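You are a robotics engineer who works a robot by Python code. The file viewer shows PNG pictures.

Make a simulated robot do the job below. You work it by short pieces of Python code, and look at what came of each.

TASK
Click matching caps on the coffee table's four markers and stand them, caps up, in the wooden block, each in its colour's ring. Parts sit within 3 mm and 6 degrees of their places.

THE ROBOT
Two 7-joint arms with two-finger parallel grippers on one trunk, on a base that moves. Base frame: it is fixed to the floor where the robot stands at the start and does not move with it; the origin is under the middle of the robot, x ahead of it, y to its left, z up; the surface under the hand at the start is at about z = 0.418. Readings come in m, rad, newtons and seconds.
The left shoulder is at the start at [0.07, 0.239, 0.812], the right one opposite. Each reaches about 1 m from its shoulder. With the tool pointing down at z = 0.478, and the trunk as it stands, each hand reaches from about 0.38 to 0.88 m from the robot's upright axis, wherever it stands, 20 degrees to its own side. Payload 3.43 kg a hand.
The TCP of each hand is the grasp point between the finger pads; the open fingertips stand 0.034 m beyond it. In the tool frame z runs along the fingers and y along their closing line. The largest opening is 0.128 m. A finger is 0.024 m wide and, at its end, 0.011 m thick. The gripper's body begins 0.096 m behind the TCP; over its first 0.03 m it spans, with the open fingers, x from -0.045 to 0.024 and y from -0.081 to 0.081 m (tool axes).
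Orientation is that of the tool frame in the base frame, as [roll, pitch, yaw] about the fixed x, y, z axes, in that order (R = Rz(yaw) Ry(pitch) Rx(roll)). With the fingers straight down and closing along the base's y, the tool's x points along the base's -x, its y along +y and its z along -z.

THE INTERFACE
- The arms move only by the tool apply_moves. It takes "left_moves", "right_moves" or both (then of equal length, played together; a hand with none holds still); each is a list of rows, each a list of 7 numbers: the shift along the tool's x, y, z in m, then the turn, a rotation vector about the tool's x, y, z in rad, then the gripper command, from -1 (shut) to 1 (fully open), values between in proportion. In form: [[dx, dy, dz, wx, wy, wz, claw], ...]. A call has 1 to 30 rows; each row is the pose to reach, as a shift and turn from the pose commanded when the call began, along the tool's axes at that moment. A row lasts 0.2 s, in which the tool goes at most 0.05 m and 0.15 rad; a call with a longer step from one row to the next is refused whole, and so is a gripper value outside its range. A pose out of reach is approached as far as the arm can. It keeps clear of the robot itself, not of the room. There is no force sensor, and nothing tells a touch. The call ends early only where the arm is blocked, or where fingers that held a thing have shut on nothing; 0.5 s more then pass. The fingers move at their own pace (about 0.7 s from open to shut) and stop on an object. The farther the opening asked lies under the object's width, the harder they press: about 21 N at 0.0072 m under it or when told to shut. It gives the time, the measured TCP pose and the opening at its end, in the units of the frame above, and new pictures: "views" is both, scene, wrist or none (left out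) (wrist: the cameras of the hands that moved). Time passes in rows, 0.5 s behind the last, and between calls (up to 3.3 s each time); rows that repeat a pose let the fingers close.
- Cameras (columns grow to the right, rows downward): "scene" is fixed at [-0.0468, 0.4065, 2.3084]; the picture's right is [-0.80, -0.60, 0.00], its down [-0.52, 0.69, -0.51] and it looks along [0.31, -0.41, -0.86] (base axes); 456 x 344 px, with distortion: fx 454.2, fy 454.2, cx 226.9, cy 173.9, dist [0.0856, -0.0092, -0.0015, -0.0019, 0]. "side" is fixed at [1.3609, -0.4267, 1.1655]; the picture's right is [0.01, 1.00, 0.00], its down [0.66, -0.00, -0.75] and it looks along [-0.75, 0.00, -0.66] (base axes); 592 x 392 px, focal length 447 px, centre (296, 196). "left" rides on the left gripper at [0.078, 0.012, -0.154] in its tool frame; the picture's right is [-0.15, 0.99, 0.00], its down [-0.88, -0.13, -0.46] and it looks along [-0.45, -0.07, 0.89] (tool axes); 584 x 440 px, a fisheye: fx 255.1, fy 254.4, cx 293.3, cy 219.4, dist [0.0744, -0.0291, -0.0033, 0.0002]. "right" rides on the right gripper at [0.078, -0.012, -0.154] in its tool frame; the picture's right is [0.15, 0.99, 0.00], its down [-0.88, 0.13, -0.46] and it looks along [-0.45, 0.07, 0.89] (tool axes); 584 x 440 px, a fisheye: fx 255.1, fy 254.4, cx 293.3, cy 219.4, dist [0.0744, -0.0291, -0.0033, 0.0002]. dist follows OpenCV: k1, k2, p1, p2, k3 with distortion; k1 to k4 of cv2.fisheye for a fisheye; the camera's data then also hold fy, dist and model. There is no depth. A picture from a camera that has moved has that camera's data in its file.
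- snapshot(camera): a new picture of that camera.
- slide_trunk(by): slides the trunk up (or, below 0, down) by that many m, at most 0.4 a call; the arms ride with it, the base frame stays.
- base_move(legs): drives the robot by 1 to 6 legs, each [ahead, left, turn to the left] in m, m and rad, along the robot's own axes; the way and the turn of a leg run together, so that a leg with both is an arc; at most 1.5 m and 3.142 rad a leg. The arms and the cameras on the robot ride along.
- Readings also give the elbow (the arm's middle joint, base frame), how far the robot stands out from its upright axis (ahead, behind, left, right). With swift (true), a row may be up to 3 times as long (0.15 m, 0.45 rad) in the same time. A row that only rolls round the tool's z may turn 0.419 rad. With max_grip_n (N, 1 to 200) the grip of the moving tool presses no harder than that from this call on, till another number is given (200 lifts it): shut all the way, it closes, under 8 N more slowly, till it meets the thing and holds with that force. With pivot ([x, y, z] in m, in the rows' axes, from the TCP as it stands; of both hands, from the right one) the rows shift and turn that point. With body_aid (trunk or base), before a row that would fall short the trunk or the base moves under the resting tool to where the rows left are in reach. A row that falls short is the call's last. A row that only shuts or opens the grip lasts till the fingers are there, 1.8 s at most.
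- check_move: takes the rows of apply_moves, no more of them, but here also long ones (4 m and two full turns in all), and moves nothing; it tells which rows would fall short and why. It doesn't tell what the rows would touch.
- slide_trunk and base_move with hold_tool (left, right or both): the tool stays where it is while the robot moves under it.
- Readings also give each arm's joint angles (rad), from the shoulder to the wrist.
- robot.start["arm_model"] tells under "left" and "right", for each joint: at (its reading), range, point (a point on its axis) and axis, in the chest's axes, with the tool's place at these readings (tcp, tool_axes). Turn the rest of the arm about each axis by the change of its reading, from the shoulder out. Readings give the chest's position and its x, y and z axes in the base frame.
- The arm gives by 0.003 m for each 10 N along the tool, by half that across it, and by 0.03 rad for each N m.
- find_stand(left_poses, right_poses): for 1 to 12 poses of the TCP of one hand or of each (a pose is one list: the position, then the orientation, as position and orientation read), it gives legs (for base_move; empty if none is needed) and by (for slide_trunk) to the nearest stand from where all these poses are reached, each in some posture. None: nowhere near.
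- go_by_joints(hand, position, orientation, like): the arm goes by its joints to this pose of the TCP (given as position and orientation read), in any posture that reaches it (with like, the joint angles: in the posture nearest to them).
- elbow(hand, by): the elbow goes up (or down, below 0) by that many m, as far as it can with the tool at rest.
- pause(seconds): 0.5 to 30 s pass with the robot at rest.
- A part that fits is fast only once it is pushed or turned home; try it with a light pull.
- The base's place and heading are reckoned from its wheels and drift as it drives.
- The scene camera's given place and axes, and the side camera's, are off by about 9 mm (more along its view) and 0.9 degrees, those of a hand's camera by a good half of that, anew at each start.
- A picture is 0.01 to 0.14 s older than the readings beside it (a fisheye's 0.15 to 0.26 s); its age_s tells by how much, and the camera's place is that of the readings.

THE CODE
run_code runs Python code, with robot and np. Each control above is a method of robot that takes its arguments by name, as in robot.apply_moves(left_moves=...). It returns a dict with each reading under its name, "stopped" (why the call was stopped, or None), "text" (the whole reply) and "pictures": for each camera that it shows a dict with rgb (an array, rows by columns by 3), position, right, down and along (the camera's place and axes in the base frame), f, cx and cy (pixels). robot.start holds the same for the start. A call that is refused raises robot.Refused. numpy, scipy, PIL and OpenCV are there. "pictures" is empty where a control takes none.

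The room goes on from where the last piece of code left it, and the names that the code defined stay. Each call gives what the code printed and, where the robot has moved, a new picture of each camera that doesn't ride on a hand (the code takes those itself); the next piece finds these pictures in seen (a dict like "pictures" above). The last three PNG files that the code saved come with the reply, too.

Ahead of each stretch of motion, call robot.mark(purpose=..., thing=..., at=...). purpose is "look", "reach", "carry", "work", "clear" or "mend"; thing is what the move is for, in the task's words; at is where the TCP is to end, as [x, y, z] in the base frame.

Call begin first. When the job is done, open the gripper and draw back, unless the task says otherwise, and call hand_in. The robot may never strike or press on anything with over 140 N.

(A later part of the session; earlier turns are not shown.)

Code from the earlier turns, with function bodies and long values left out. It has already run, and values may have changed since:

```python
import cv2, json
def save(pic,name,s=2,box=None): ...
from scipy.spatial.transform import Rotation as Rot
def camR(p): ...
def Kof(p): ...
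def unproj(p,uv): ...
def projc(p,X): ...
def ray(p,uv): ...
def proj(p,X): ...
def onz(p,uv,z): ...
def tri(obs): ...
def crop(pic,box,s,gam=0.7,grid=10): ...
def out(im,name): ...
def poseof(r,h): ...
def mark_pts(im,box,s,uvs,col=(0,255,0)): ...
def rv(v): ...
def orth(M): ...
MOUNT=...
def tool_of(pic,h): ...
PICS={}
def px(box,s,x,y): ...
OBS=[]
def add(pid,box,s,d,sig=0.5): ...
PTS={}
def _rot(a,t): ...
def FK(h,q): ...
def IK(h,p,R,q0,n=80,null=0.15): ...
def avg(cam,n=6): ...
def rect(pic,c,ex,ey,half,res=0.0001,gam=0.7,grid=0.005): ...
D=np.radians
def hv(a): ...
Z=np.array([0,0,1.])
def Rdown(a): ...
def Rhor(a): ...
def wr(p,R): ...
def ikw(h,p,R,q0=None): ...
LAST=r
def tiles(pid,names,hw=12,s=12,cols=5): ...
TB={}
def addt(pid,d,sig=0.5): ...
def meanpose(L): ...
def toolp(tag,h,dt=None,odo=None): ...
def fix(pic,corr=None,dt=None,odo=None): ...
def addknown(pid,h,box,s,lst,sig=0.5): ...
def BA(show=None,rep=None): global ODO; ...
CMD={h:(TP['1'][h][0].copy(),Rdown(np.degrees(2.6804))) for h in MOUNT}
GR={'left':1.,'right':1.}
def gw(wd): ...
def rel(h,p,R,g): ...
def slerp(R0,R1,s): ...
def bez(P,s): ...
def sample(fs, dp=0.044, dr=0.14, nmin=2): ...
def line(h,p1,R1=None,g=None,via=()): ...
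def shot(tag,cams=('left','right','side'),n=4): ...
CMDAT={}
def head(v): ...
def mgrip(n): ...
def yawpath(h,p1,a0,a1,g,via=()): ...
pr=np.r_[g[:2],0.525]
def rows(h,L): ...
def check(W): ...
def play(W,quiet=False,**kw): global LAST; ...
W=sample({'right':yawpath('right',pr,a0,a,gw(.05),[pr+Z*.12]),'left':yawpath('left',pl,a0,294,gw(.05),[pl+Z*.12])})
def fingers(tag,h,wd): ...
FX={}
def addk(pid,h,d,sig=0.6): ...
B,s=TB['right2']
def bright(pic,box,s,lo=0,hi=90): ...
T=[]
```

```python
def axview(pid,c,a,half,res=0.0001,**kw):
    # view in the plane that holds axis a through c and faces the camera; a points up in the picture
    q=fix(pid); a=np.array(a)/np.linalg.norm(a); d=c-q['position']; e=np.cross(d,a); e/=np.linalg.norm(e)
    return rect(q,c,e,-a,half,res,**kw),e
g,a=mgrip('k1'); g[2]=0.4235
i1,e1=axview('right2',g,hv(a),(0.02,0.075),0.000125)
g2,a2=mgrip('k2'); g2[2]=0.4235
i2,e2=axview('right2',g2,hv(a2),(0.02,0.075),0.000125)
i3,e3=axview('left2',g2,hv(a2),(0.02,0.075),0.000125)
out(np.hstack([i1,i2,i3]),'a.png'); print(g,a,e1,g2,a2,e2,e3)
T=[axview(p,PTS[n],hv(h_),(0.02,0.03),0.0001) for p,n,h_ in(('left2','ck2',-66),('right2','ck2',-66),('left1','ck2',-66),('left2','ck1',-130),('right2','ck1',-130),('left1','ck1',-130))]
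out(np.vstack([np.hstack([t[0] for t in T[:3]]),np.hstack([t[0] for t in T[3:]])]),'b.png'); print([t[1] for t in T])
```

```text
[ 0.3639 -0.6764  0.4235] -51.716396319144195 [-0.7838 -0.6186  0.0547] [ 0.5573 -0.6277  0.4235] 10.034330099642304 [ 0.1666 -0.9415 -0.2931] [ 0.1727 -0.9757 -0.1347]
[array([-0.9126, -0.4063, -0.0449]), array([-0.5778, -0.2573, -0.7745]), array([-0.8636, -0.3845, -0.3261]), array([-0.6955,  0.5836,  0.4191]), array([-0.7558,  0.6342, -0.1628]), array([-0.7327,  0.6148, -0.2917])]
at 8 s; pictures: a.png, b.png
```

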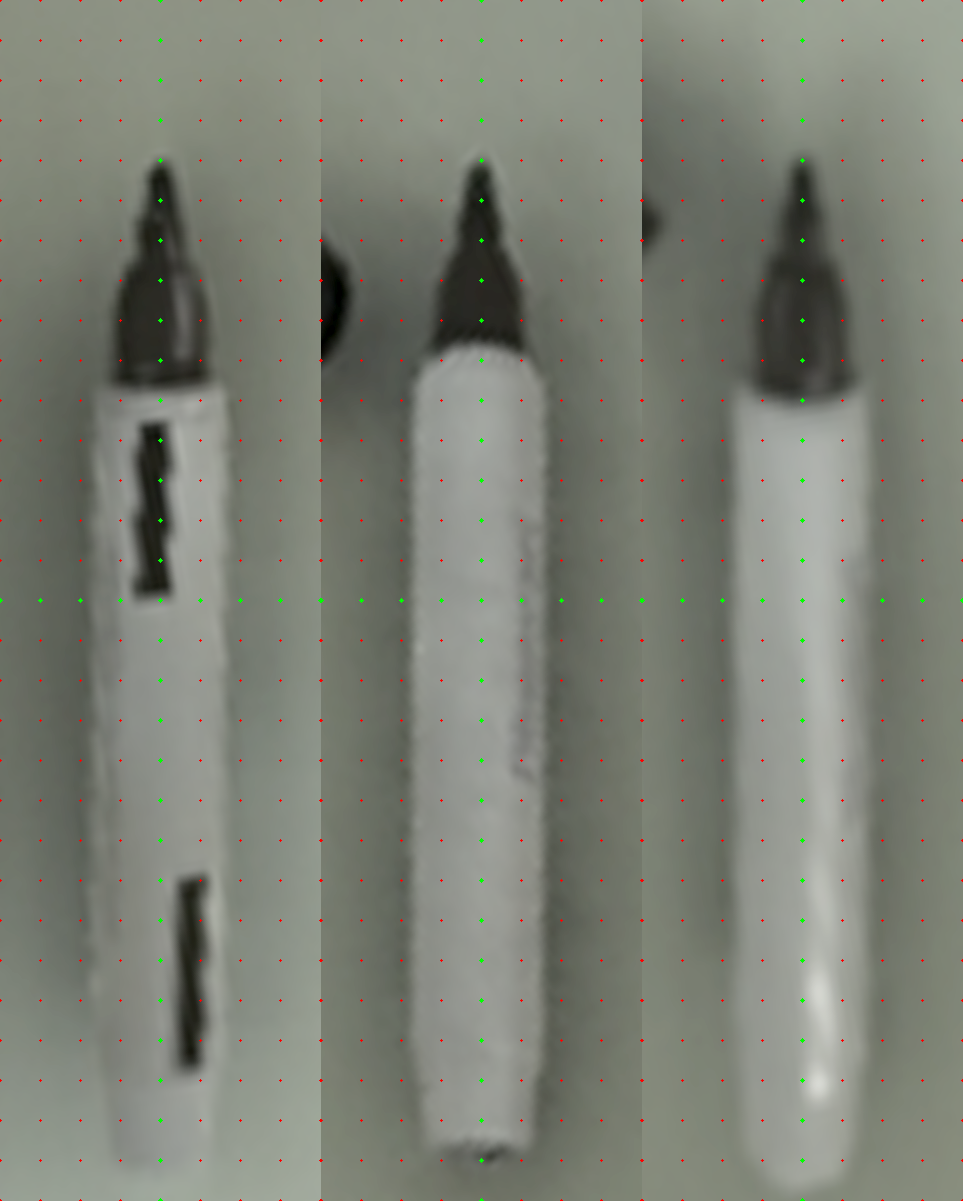

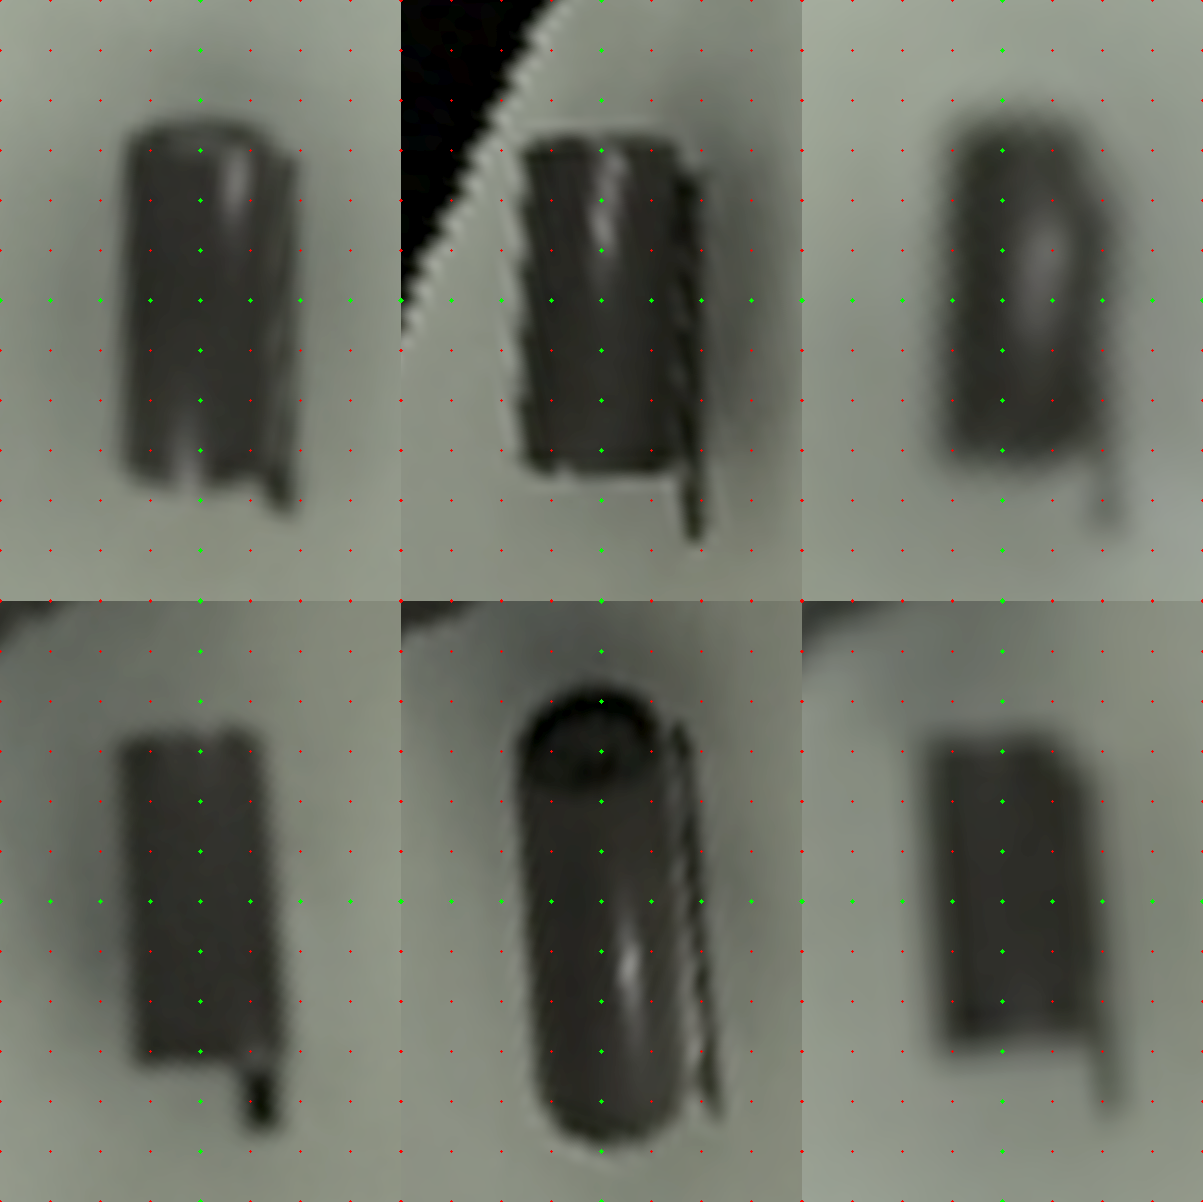

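```python
ZT=0.4152
def off(tag,h): return toolp(tag,h)[0]-CMDAT[tag][h][0]
print(off('2','left'),off('2','right'))
GT=0.054
g,a=mgrip('k1'); tr=np.r_[g[:2],ZT+0.0358]-off('2','right')
tl=np.r_[(PTS['ck2']+hv(-66)*0.001+hv(-156)*0.001)[:2],ZT+0.0358]-off('2','left')
W=sample({'right':line('right',tr,Rdown(a),gw(.036)),'left':line('left',tl,None,gw(.036))},dp=0.022)
robot.mark(purpose='reach',thing='first black marker (right hand) and its black cap (left hand)',at=tr.tolist())
play(W); shot('3')
out(np.hstack([crop(PICS['left3'],(235,120,355,300),6),crop(PICS['right3'],(235,120,355,300),6)]),'a.png')
out(crop(PICS['side3'],(170,130,290,270),8),'b.png')
```

```text
[-0.0007  0.0006  0.0002] [-0.0002  0.0007  0.0008]
left [ 0.6915 -0.561   0.452 ] err [-0.7  1.   1.2  3.   3.1 -3.1] w 0.0358 q [ 1.44  0.08 -1.67  1.04 -1.63  1.4   0.27] elb [0.6108, -0.2356, 0.7518]
right [ 0.3652 -0.6769  0.4526] err [ 0.5  1.   2.4  4.9  1.8 -1.4] w 0.0365 q [ 1.06  0.93 -1.29  2.18 -1.89  1.63  1.64] elb [0.0953, -0.8804, 0.6811]
t 9.7 chest z 0.8117 rows 5
left cam err [-1.6  1.4  1.  -1.4  0.6 -3.1]
right cam err [-0.5  2.4  3.3  3.7  1.9 -1.4]
at 10 s; pictures: scene, side, a.png, b.png
```

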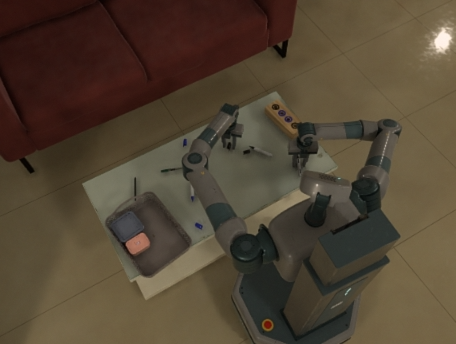

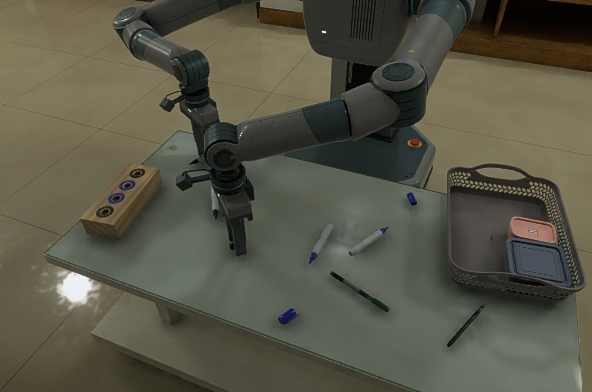

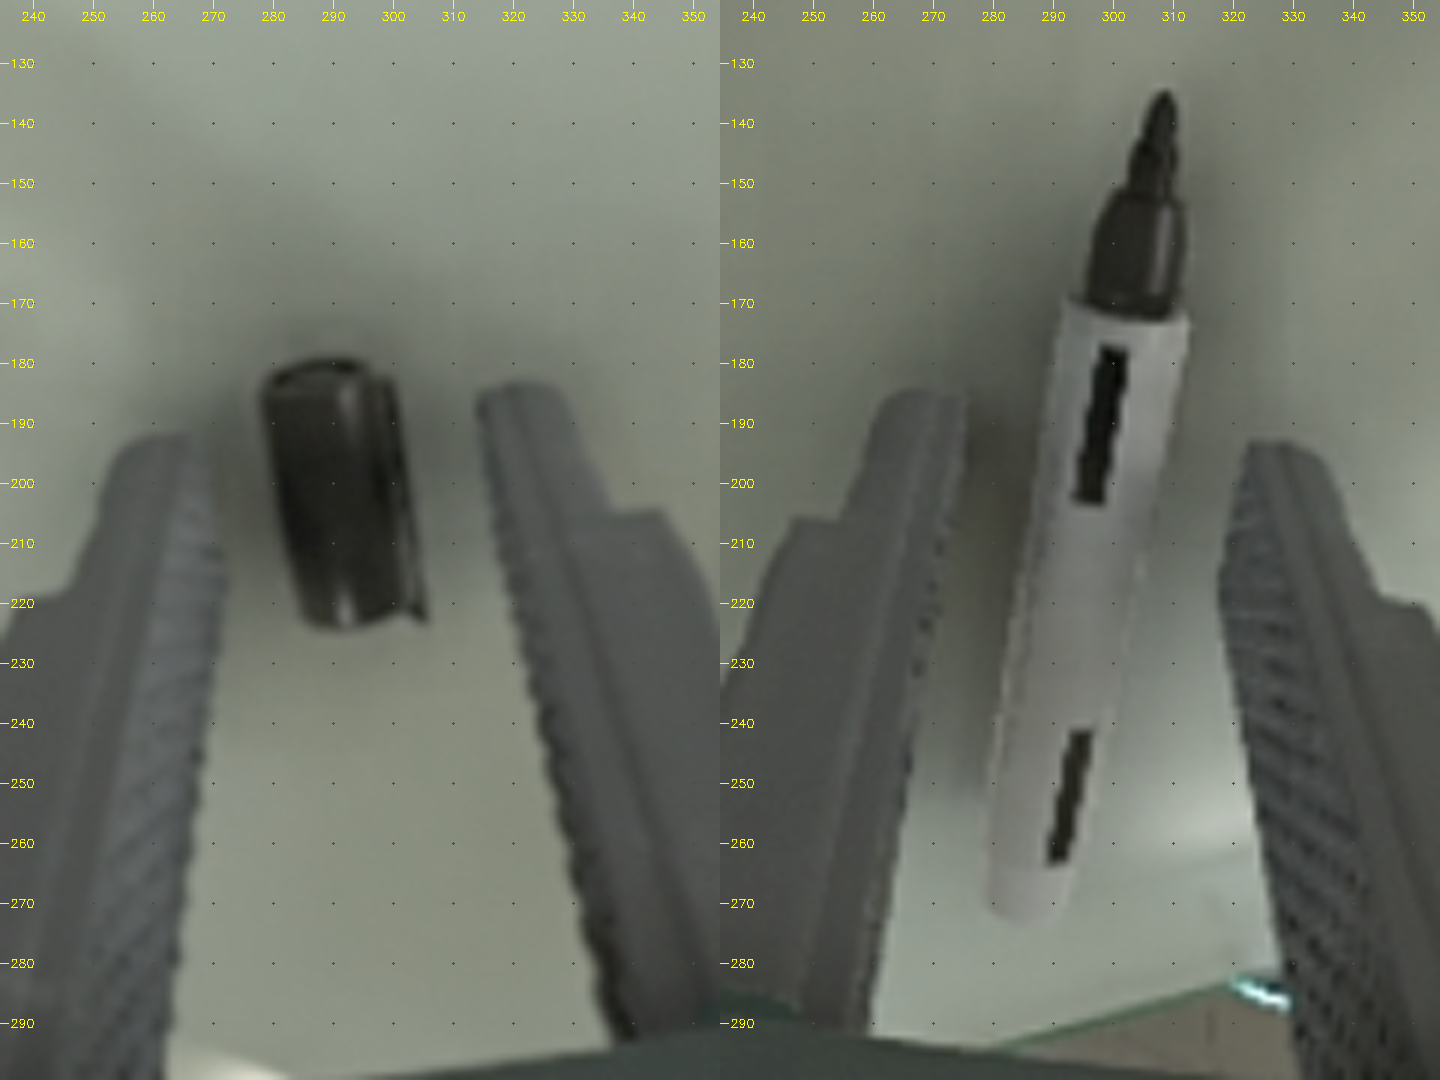

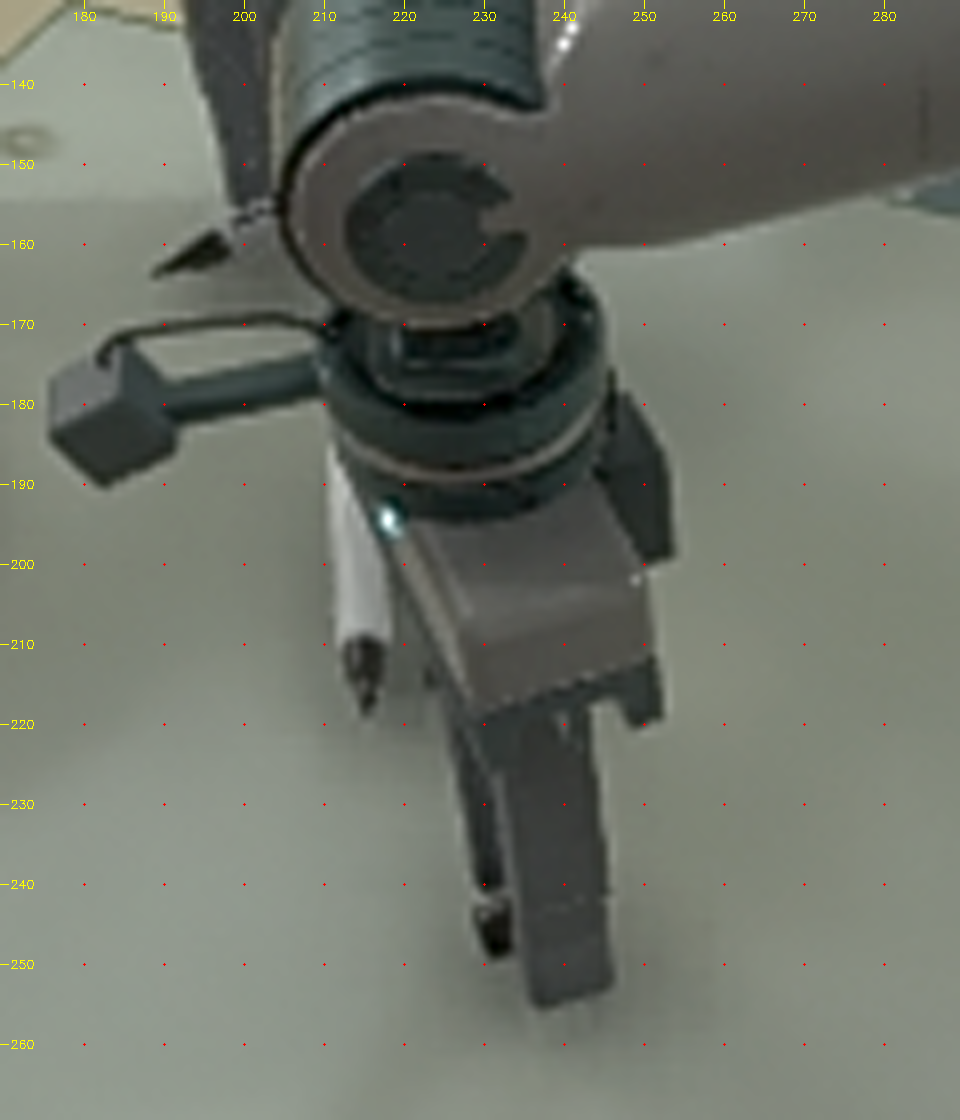

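```python
play({h:[(CMD[h][0],CMD[h][1],-1.)] for h in MOUNT}); shot('4')
out(np.hstack([crop(PICS['left4'],(235,120,355,300),6),crop(PICS['right4'],(235,120,355,300),6)]),'a.png')
out(tiles('left3',['ck2','ck1','cu2','k2t','k2r','k1t','b1d','u1t'],hw=27,s=6,cols=4),'b.png')
out(tiles('right3',['ck1','k2t','k2r','k1t','k1r','b1d','stain','tc1'],hw=27,s=6,cols=4),'c.png')
```

```text
left [ 0.6919 -0.5605  0.4518] err [-0.3  1.5  1.   3.   3.1 -3.1] w 0.0176 q [ 1.44  0.08 -1.67  1.03 -1.63  1.4   0.27] elb [0.6108, -0.2356, 0.7518]
right [ 0.3647 -0.6769  0.4526] err [-0.   1.   2.4  4.9  1.8 -1.4] w 0.0149 q [ 1.06  0.93 -1.29  2.18 -1.89  1.63  1.64] elb [0.0913, -0.8791, 0.6835]
t 10.3 chest z 0.8117 rows 1
left cam err [-1.2  1.9  0.9 -0.4  0.5 -3.2]
right cam err [-0.9  2.5  3.2  3.2  1.5 -1.4]
at 10 s; pictures: scene, side, a.png, b.png, c.png
```

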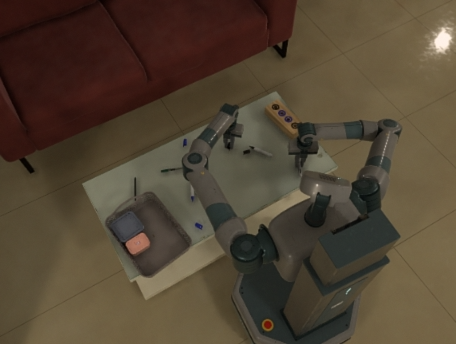

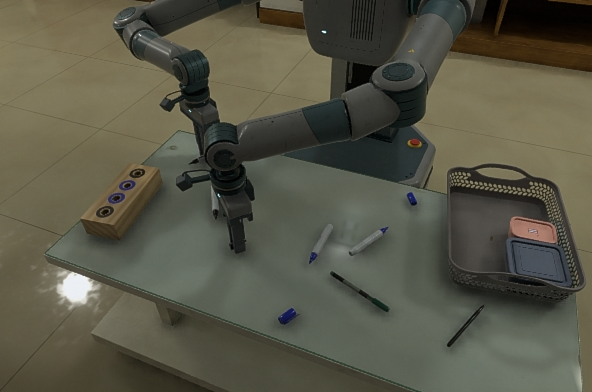

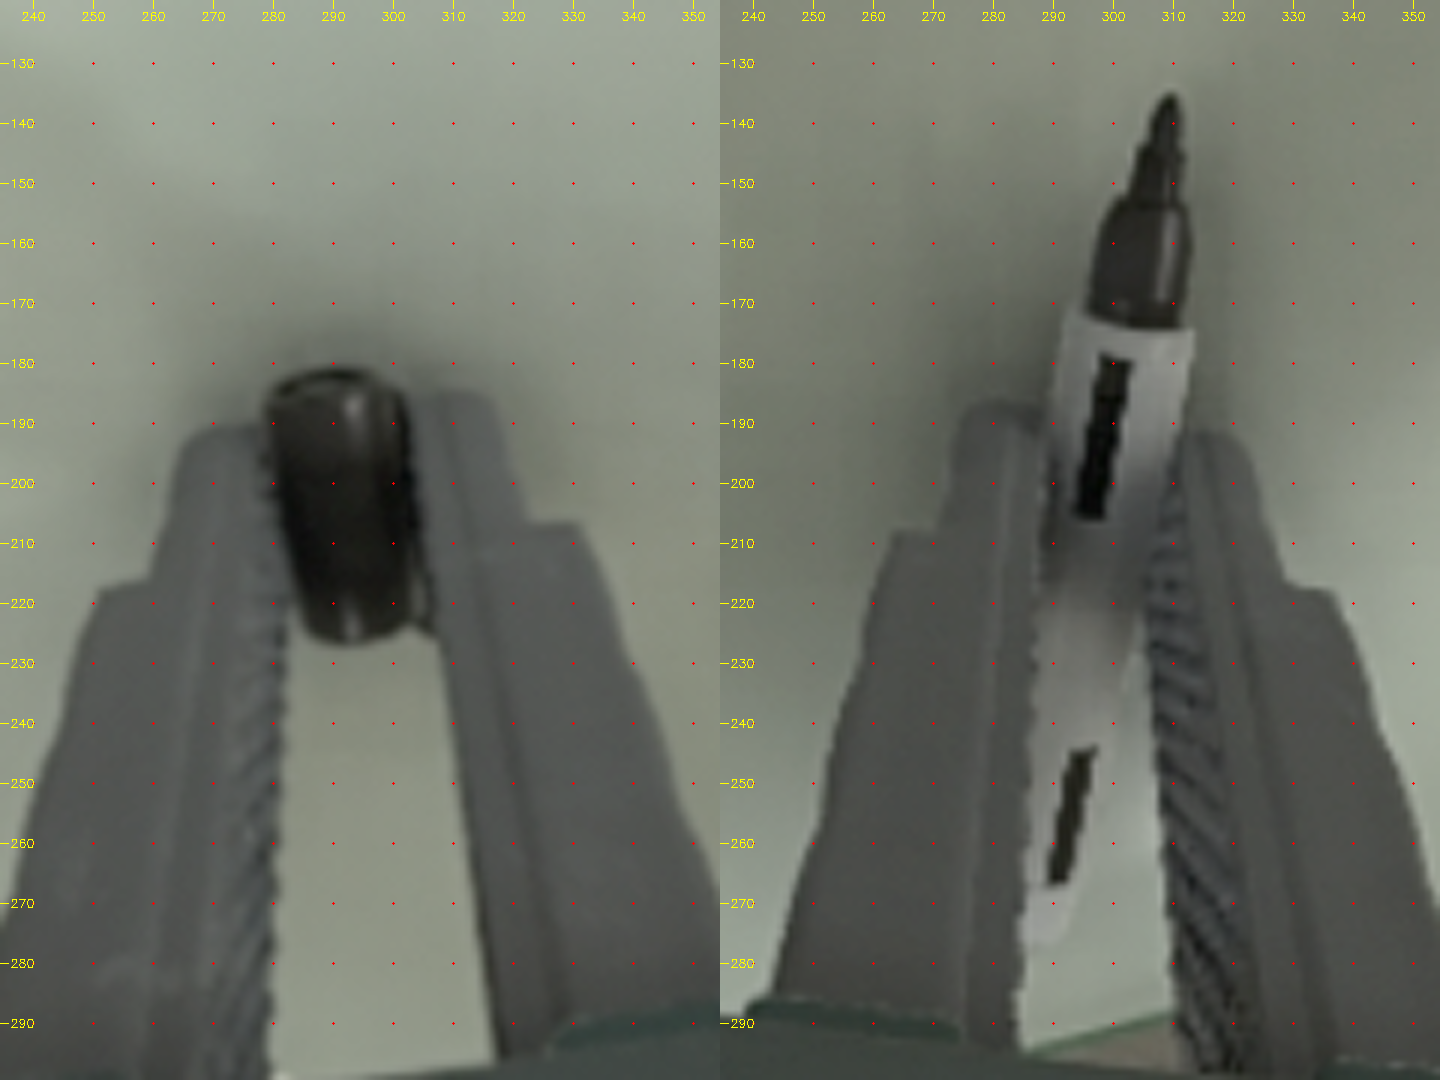

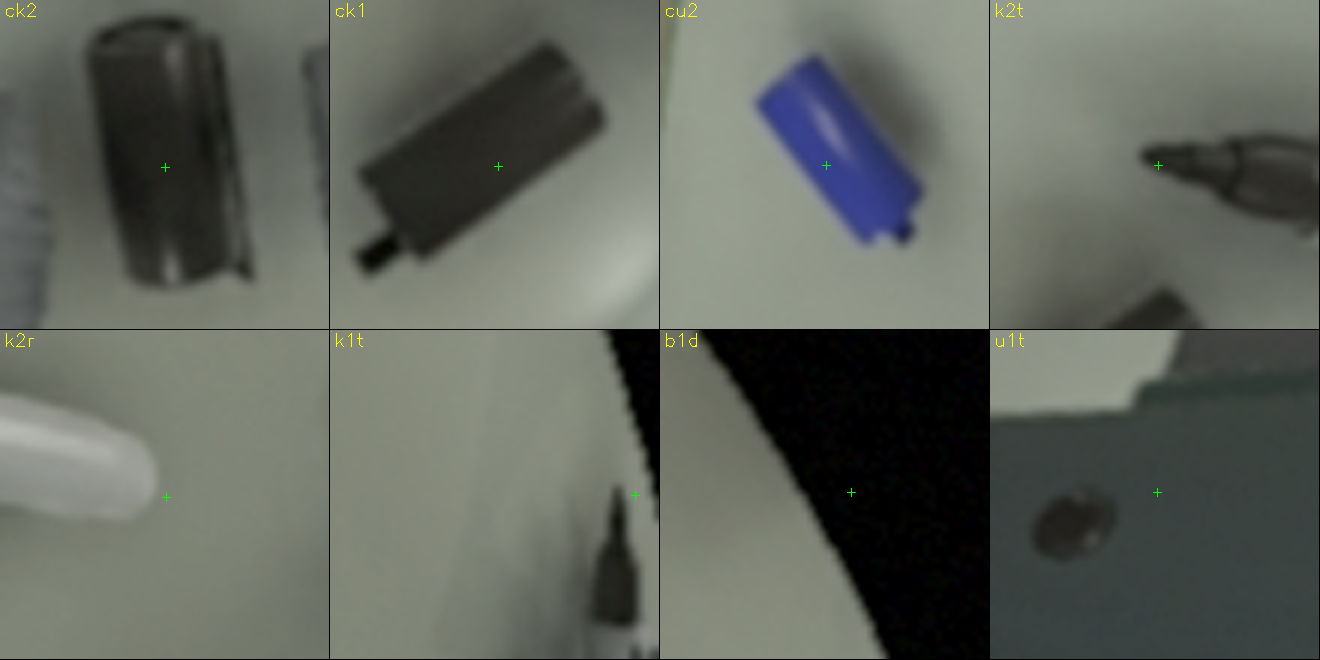

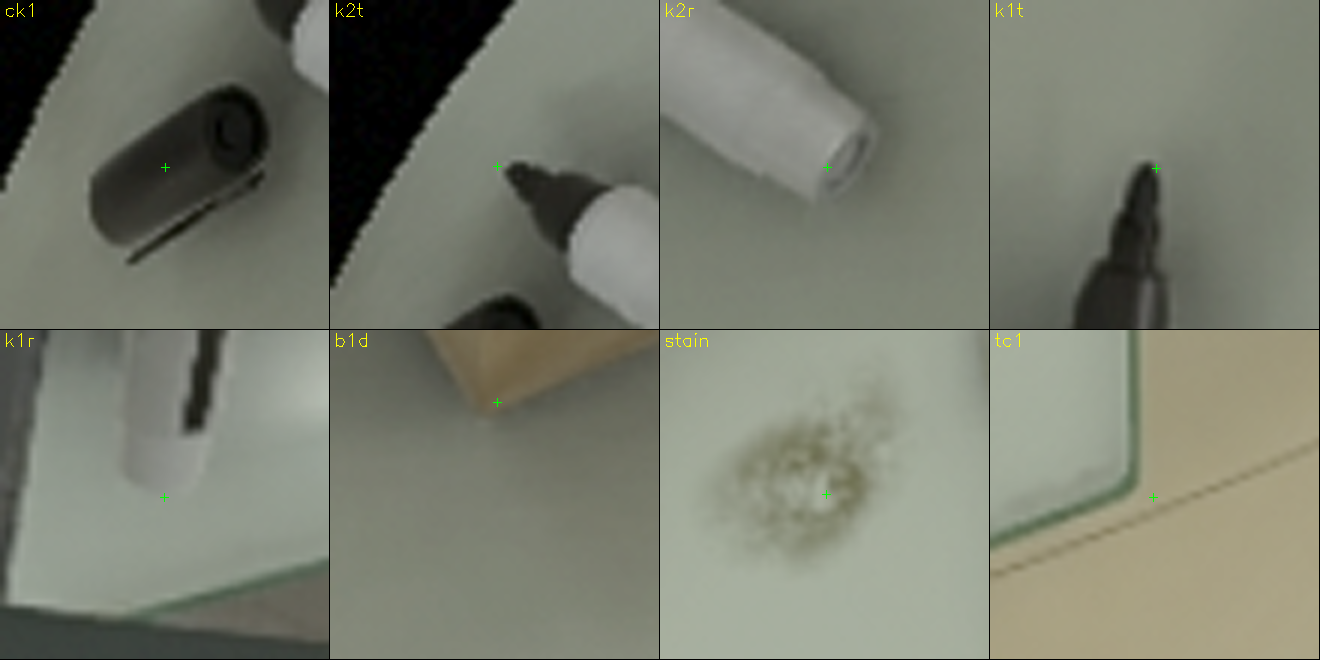

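```python
shot('4b')
out(np.vstack([tiles('left'+t,['ck1','cu2','k2t','k2r'],hw=27,s=6,cols=4) for t in('3','4','4b')]),'b.png')
out(np.vstack([tiles('right'+t,['ck1','k2r','b1d','stain'],hw=27,s=6,cols=4) for t in('3','4','4b')]),'c.png')
print([(k,PICS[k]['age_s']) for k in PICS])
```

```text
left cam err [-1.2  1.9  0.9 -0.4  0.5 -3.2]
right cam err [-0.9  2.5  3.2  3.2  1.5 -1.4]
[('side0', 0.032), ('scene0', 0.035), ('left0', 0.196), ('right0', 0.214), ('left1', 0.216), ('right1', 0.201), ('side1', 0.019), ('scene1', 0.022), ('left2', 0.199), ('right2', 0.217), ('side2', 0.035), ('left3', 0.204), ('right3', 0.222), ('side3', 0.04), ('left4', 0.206), ('right4', 0.223), ('side4', 0.042), ('left4b', 0.206), ('right4b', 0.223), ('side4b', 0.042)]
at 10 s; pictures: b.png, c.png
```

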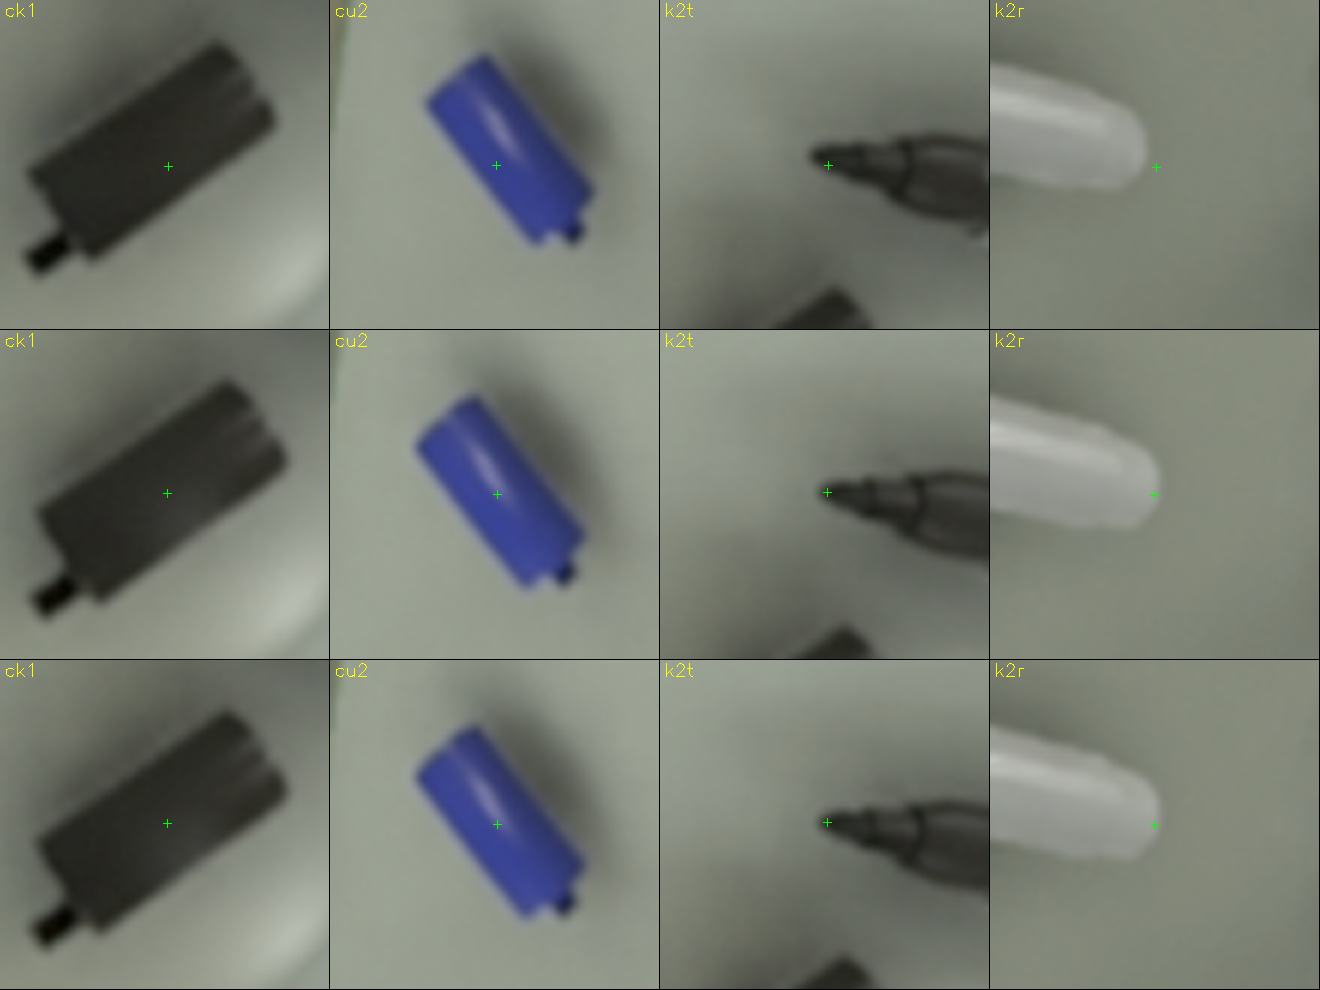

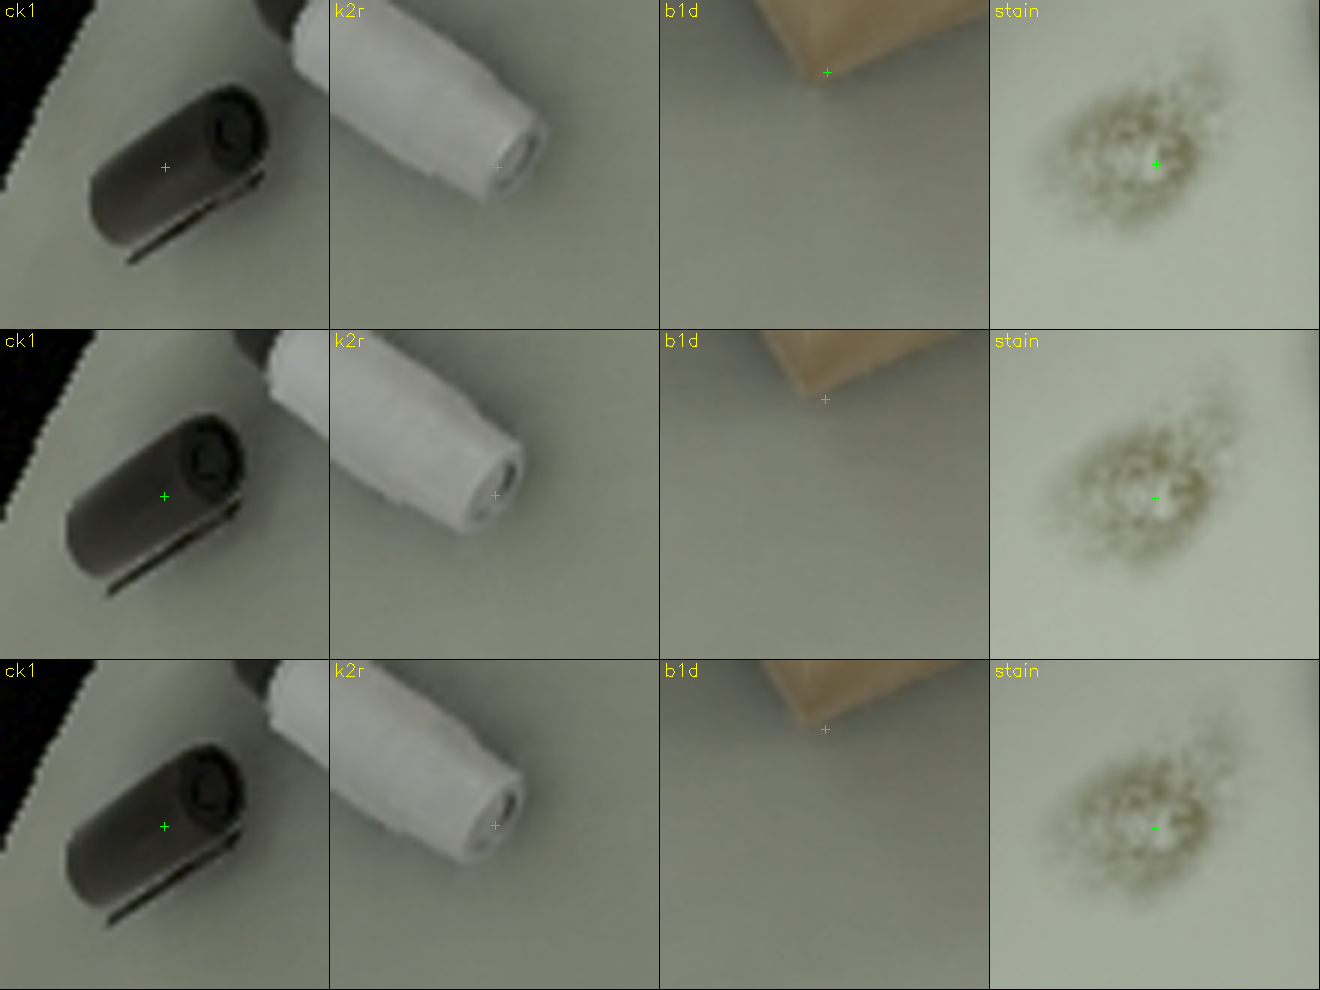

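```python
addt('left4',dict(ck1=(161,487-330),cu2=(500,491-330),k2t=(820,493-330),k2r=(1140,489-330)),0.7)
addt('right4',dict(ck1=(155,496-330),k2r=(495,487-330),b1d=(807,399-330),stain=(1150,497-330)),0.7)
OBS[:]=[o for o in OBS if o[1] not in('tc1','tc2') and not (o[1]=='k2r' and o[0].startswith(('left','side')))]
BA(show=['ck1','k2t','k2r','b1d','stain','h4','cu2'],rep=['left4','right4','left2','right2'])
print(off('4','left'),off('4','right'))
def sample(fs,dp=0.044,dr=0.14,nmin=2,settle=True):
    ss=np.linspace(0,1,301); cost=np.zeros(300)
    for f in fs.values():
        Q=[f(s) for s in ss]
        cost=np.maximum(cost,[max(np.linalg.norm(b[0]-a[0])/dp,Rot.from_matrix(a[1].T@b[1]).magnitude()/dr) for a,b in zip(Q,Q[1:])])
    cum=np.r_[0,np.cumsum(cost+1e-9)]; n=max(nmin,int(np.ceil(cum[-1]+1.1)))
    wts=np.ones(n); wts[0]=0.5; wts[-1]=0.4
    if settle: wts=np.r_[wts,0.02]
    sv=np.interp(np.cumsum(wts)/wts.sum()*cum[-1],cum,ss)
    return {h:[f(s) for s in sv] for h,f in fs.items()}
def sm(s,a,b): 
    t=np.clip((s-a)/(b-a),0,1); return t*t*(3-2*t)
def curve(h,p1,R1=None,g=None,via=(),ra=0,rb=1):
    p0,R0=CMD[h]; R1=R0 if R1 is None else R1; g=GR[h] if g is None else g
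    return lambda s:(bez([p0,*via,p1],s),slerp(R0,R1,sm(s,ra,rb)),g)
def boxpts(x,y,z,d=0.008):
    ax=[np.linspace(a,b,max(2,int((b-a)/d)+1)) for a,b in(x,y,z)]; return np.array(np.meshgrid(*ax)).reshape(3,-1).T
def handpts(g):
    w=max((g+1)*0.032,0.008)
    return np.vstack([boxpts((-.012,.012),(w,w+.011),(0,.034),.005),boxpts((-.012,.012),(-w-.011,-w),(0,.034),.005),boxpts((-.012,.012),(w,w+.016),(-.096,0)),boxpts((-.012,.012),(-w-.016,-w),(-.096,0)),
      boxpts((-.026,.026),(-.075,.075),(-.15,-.096)),boxpts((-.045,-.026),(-.018,.018),(-.14,-.096)),boxpts((-.04,.04),(-.04,.04),(-.28,-.15),.013),boxpts((.04,.105),(-.028,.028),(-.19,-.145),.012)])
from scipy.spatial import cKDTree
HELD={'left':None,'right':None}
STAND=[]
def obstacles():
    e=(PTS['h4']-PTS['h1']); e[2]=0; e/=np.linalg.norm(e); n=np.cross(Z,e); c=(PTS['h1']+PTS['h4'])/2
    b=boxpts((-.104,.104),(-.042,.042),(-.05,0),.006); O={'block':c+b@np.array([e,n,Z])}
    for h in STAND: O[h]=PTS[h]+boxpts((-.008,.008),(-.008,.008),(0,.10),.005)
    O['basket']=np.array([0.50,-0.06,0.415])+boxpts((0,.36),(0,.25),(0,.09),.015)@rv(Z*D(-12)).T
    return O
def clear(W):
    n=len(next(iter(W.values()))); O={k:cKDTree(v) for k,v in obstacles().items()}; res={}
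    for i in range(n):
        Pw={}
        for h in MOUNT:
            p,R,g=W[h][i] if h in W else (*CMD[h],GR[h]); P=handpts(g)
            if HELD[h] is not None: P=np.vstack([P,HELD[h]])
            Pw[h]=p+P@R.T
            if h in W:
                res.setdefault(h+'-table',[]).append(Pw[h][:,2].min()-ZT)
                for k,t in O.items(): res.setdefault(h+'-'+k,[]).append(t.query(Pw[h])[0].min())
        res.setdefault('hands',[]).append(cKDTree(Pw['left']).query(Pw['right'])[0].min())
    for k,v in res.items():
        if min(v)<0.06: print(k,(np.array(v)*1000).round().astype(int))
MK=np.vstack([boxpts((-.07,.026),(-.007,.007),(.0215,.0355),.004),boxpts((.026,.054),(-.001,.001),(.028,.029),.004)]); CP=boxpts((-.0175,.0155),(-.007,.007),(.0215,.0355),.004)
HELD={'left':CP,'right':MK}
C=np.array([0.63,-0.66,0.59]); RR=Rhor(30); RL=Rhor(-60)
def capping_path(mtip,cmouth,RR,RL,gap=0.008):
    pr=C+Z*0.054-RR@mtip; pl=C+Z*(0.054+gap)-RL@cmouth
    return pr,pl,sample({'right':curve('right',pr,RR,via=[CMD['right'][0]+Z*.16,pr-Z*.01-0.06*hv(30)],ra=.05,rb=.95),'left':curve('left',pl,RL,via=[CMD['left'][0]+Z*.2,pl+Z*.05],ra=.05,rb=.9)})
pr,pl,W=capping_path(np.array([.054,0,.0285]),np.array([-.0175,-.001,.0285]),RR,RL)
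clear(W); check(W)
```

```text
side [-0.0019  0.0055  0.0014 -0.0036 -0.0038  0.002 ] +- [0.0028 0.0038 0.0018 0.0036 0.0025 0.002 ]
left [-0.0018  0.0005  0.0037  0.0099  0.0113  0.0083] +- [0.0004 0.0005 0.0006 0.0025 0.0016 0.0014]
right [-0.0026 -0.0017 -0.0001  0.0035 -0.0005 -0.0064] +- [0.0004 0.0005 0.0005 0.0022 0.0015 0.0015]
odo [-0.0003  0.0006 -0.0013]
b1d [ 0.4675 -0.7765  0.4148] +- [0.0006 0.0006 0.001 ]
ck1 [ 0.6028 -0.5848  0.4229] +- [0.0005 0.0005 0.0008]
cu2 [ 0.8763 -0.4472  0.4228] +- [0.0009 0.001  0.0012]
h4 [ 0.6275 -0.8624  0.4645] +- [0.0011 0.0012 0.0014]
k2r [ 0.492  -0.6371  0.4181] +- [0.0021 0.0028 0.0064]
k2t [ 0.6118 -0.6178  0.4228] +- [0.0005 0.0005 0.0009]
stain [ 0.3095 -0.7816  0.4152] +- [0.0007 0.0006 0.0011]
left2 rms 0.29 [-0.3 -0.3 -0.2 -0.   0.1  0.2] []
left4 rms 0.29 [-0.2  0.1  0.4  0.   0.  -0.2] []
right2 rms 0.36 [ 0.9 -0.6 -0.2  0.5 -0.7 -0.8] [('K', [0.9, 0.4]), ('K', [-1.0, 0.0])]
right4 rms 0.29 [-0.5 -0.5 -0.2 -0.2  0.3 -0.3] []
[-0.0009  0.0018  0.0013] [-0.001   0.0012  0.0026]
left-table [ 21  62 100 126 145 160 174 186 197 207 217 225 233 241 238 230 220 210 209]
right-table [ 16  45  67  77  82  85  86  87  88  88  89  90  91  93  96  99 103 105 105]
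hands [191 185 175 167 161 156 152 149 146 140 123 106  90  75  60  44  23   9   8]
left hand would fall short: row 14, 15, 16, 17, 18, 19 (row 14: joint 5 at its end (1 is at the shoulder); short by 0.007 m and 0.07 rad; another posture of the arm reaches the last pose; with body_aid the robot looks for a place from which the rows are in reach)
at 10 s; pictures: scene, side
```

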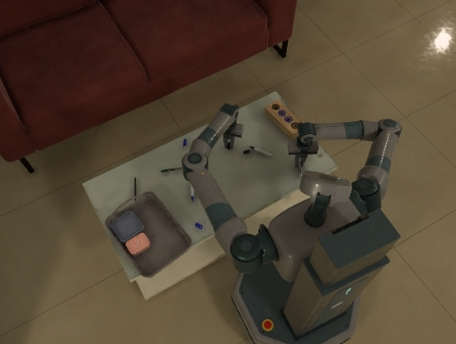

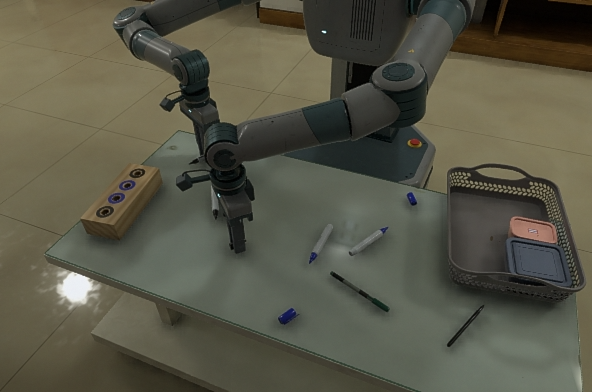

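```python
OBS[:]=[o for o in OBS if o[1]!='k2r']; PTS['k2r']=PTS['k2t']-hv(10.0)*0.124
def chest(): return np.array(LAST['chest position']),orth(np.array(LAST['chest axes']).T)
def follow(h,L,show=True):
    b,Rc=chest(); q=np.array(LAST[h+'_joint angles']); Q=[]
    for p,R,g in L: q,e=IK(h,Rc.T@(p-b),Rc.T@R,q,n=13,null=0.1); Q.append(q)
    if show: print(h,np.round(q,2),round(e,4),'elbow',b+Rc@FK(h,q)[2][3],'min|j6|',np.abs(np.array(Q)[:,5]).min().round(2))
    return Q
def frames(yaw,tau):
    Q=rv(hv(yaw+90)*D(tau)); return Q@Rhor(yaw+45),Q@Rhor(yaw-45)
def capping_path(T,mtip,cmouth,RR,RL,gap=0.008):
    ax=RR[:,0]; pr=T-RR@mtip; pl=T+ax*gap-RL@cmouth
    return pr,pl,sample({'right':curve('right',pr,RR,via=[CMD['right'][0]+Z*.14,pr-ax*.04],ra=.05,rb=.95),'left':curve('left',pl,RL,via=[CMD['left'][0]+Z*.16,pl+ax*.06],ra=.05,rb=.9)})
for yaw,tau,T in[(-15,45,(.66,-.64,.62)),(-15,60,(.66,-.64,.60)),(-30,45,(.66,-.64,.62)),(-30,60,(.66,-.64,.60)),(-40,45,(.66,-.62,.62)),(-30,90,(.66,-.62,.56))]:
    RR,RL=frames(yaw,tau); pr,pl,W=capping_path(np.array(T),np.array([.054,0,.0285]),np.array([-.0175,-.001,.0285]),RR,RL)
    print('---',yaw,tau,len(W['left'])); check(W); follow('left',W['left']); follow('right',W['right'])
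```

```text
--- -15 45 14
every row is in reach
left [ 1.35  0.41 -1.38  1.79 -2.43  0.88  1.43] 0.0 elbow [ 0.6469 -0.0985  0.7295] min|j6| 0.84
right [ 1.08  0.86 -1.13  1.79 -1.44  0.71  0.13] 0.0 elbow [ 0.1239 -0.8718  0.683 ] min|j6| 0.7
--- -15 60 13
every row is in reach
left [ 1.41  0.4  -1.43  1.65 -2.08  0.81  1.35] 0.0 elbow [ 0.6499 -0.1044  0.7512] min|j6| 0.79
right [ 1.13  0.8  -1.1   1.69 -1.37  0.95  0.26] 0.0 elbow [ 0.151  -0.8649  0.6879] min|j6| 0.94
--- -30 45 13
every row is in reach
left [ 1.36  0.44 -1.36  1.66 -2.    0.67  0.89] 0.0 elbow [ 0.649  -0.0853  0.7332] min|j6| 0.67
right [ 1.1   0.87 -1.21  1.98 -2.06  0.65  0.86] 0.0 elbow [ 0.1206 -0.8738  0.6864] min|j6| 0.64
--- -30 60 12
every row is in reach
left [ 1.39  0.39 -1.37  1.49 -1.65  0.78  0.75] 0.0 elbow [ 0.6479 -0.109   0.7428] min|j6| 0.78
right [ 1.13  0.83 -1.17  1.89 -1.76  0.81  0.8 ] 0.0 elbow [ 0.1393 -0.8702  0.6925] min|j6| 0.81
--- -40 45 13
every row is in reach
left [ 1.33  0.47 -1.3   1.59 -1.63  0.69  0.43] 0.0 elbow [ 0.6483 -0.0715  0.7247] min|j6| 0.69
right [ 1.06  0.79 -1.19  2.1  -2.46  0.85  1.29] 0.0 elbow [ 0.1448 -0.8589  0.6647] min|j6| 0.84
--- -30 90 12
every row is in reach
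left [ 1.37  0.25 -1.34  1.06 -1.2   1.14  0.59] 0.0 elbow [ 0.6348 -0.1641  0.7353] min|j6| 1.14
right [ 1.19  0.69 -1.14  1.61 -1.35  1.14  0.83] 0.0 elbow [ 0.1985 -0.847   0.6944] min|j6| 1.14
at 10 s; pictures: scene, side
```

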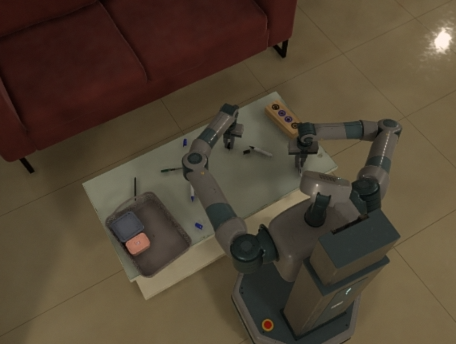

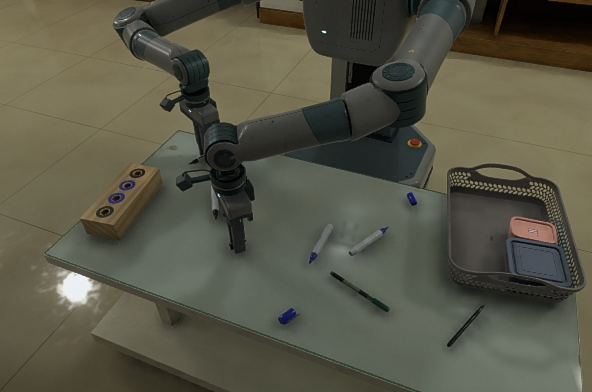

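```python
T0=np.array([.66,-.64,.61]); RR,RL=frames(-30,45); AX=RR[:,0]
pr,pl,W=capping_path(T0,np.array([.054,0,.0285]),np.array([-.0175,-.001,.0285]),RR,RL)
clear(W)
if check(W):
    robot.mark(purpose='carry',thing='black cap to the tip of the first black marker',at=pl.tolist())
    play(W); shot('5')
    save(PICS['left5'],'a.png',2); save(PICS['right5'],'b.png',2)
```

```text
left-table [ 21  63 101 126 145 161 174 186 195 202 202 193 193]
right-table [ 18  48  70  79  84  87  88  88  88  89  93 100 100]
hands [191 183 173 165 158 152 144 118  94  70  37  10   8]
every row is in reach
left [ 0.6716 -0.624   0.6451] err [-1.   0.8  2.3  1.4 -1.5 -2.4] w 0.0154 q [ 1.32  0.44 -1.33  1.68 -2.02  0.7   0.88] elb [0.6472, -0.0841, 0.7197]
right [ 0.6035 -0.6304  0.5866] err [-1.   0.8  0.5  2.9  3.4  0.4] w 0.0149 q [ 1.02  0.85 -1.11  1.99 -2.06  0.7   0.82] elb [0.1189, -0.8681, 0.664]
t 13.3 chest z 0.8113 rows 13
left cam err [-1.   1.   1.1  1.1 -3.2 -0.8]
right cam err [-0.5  2.2  0.9  3.5  0.5 -0.5]
at 13 s; pictures: scene, side, a.png, b.png
```

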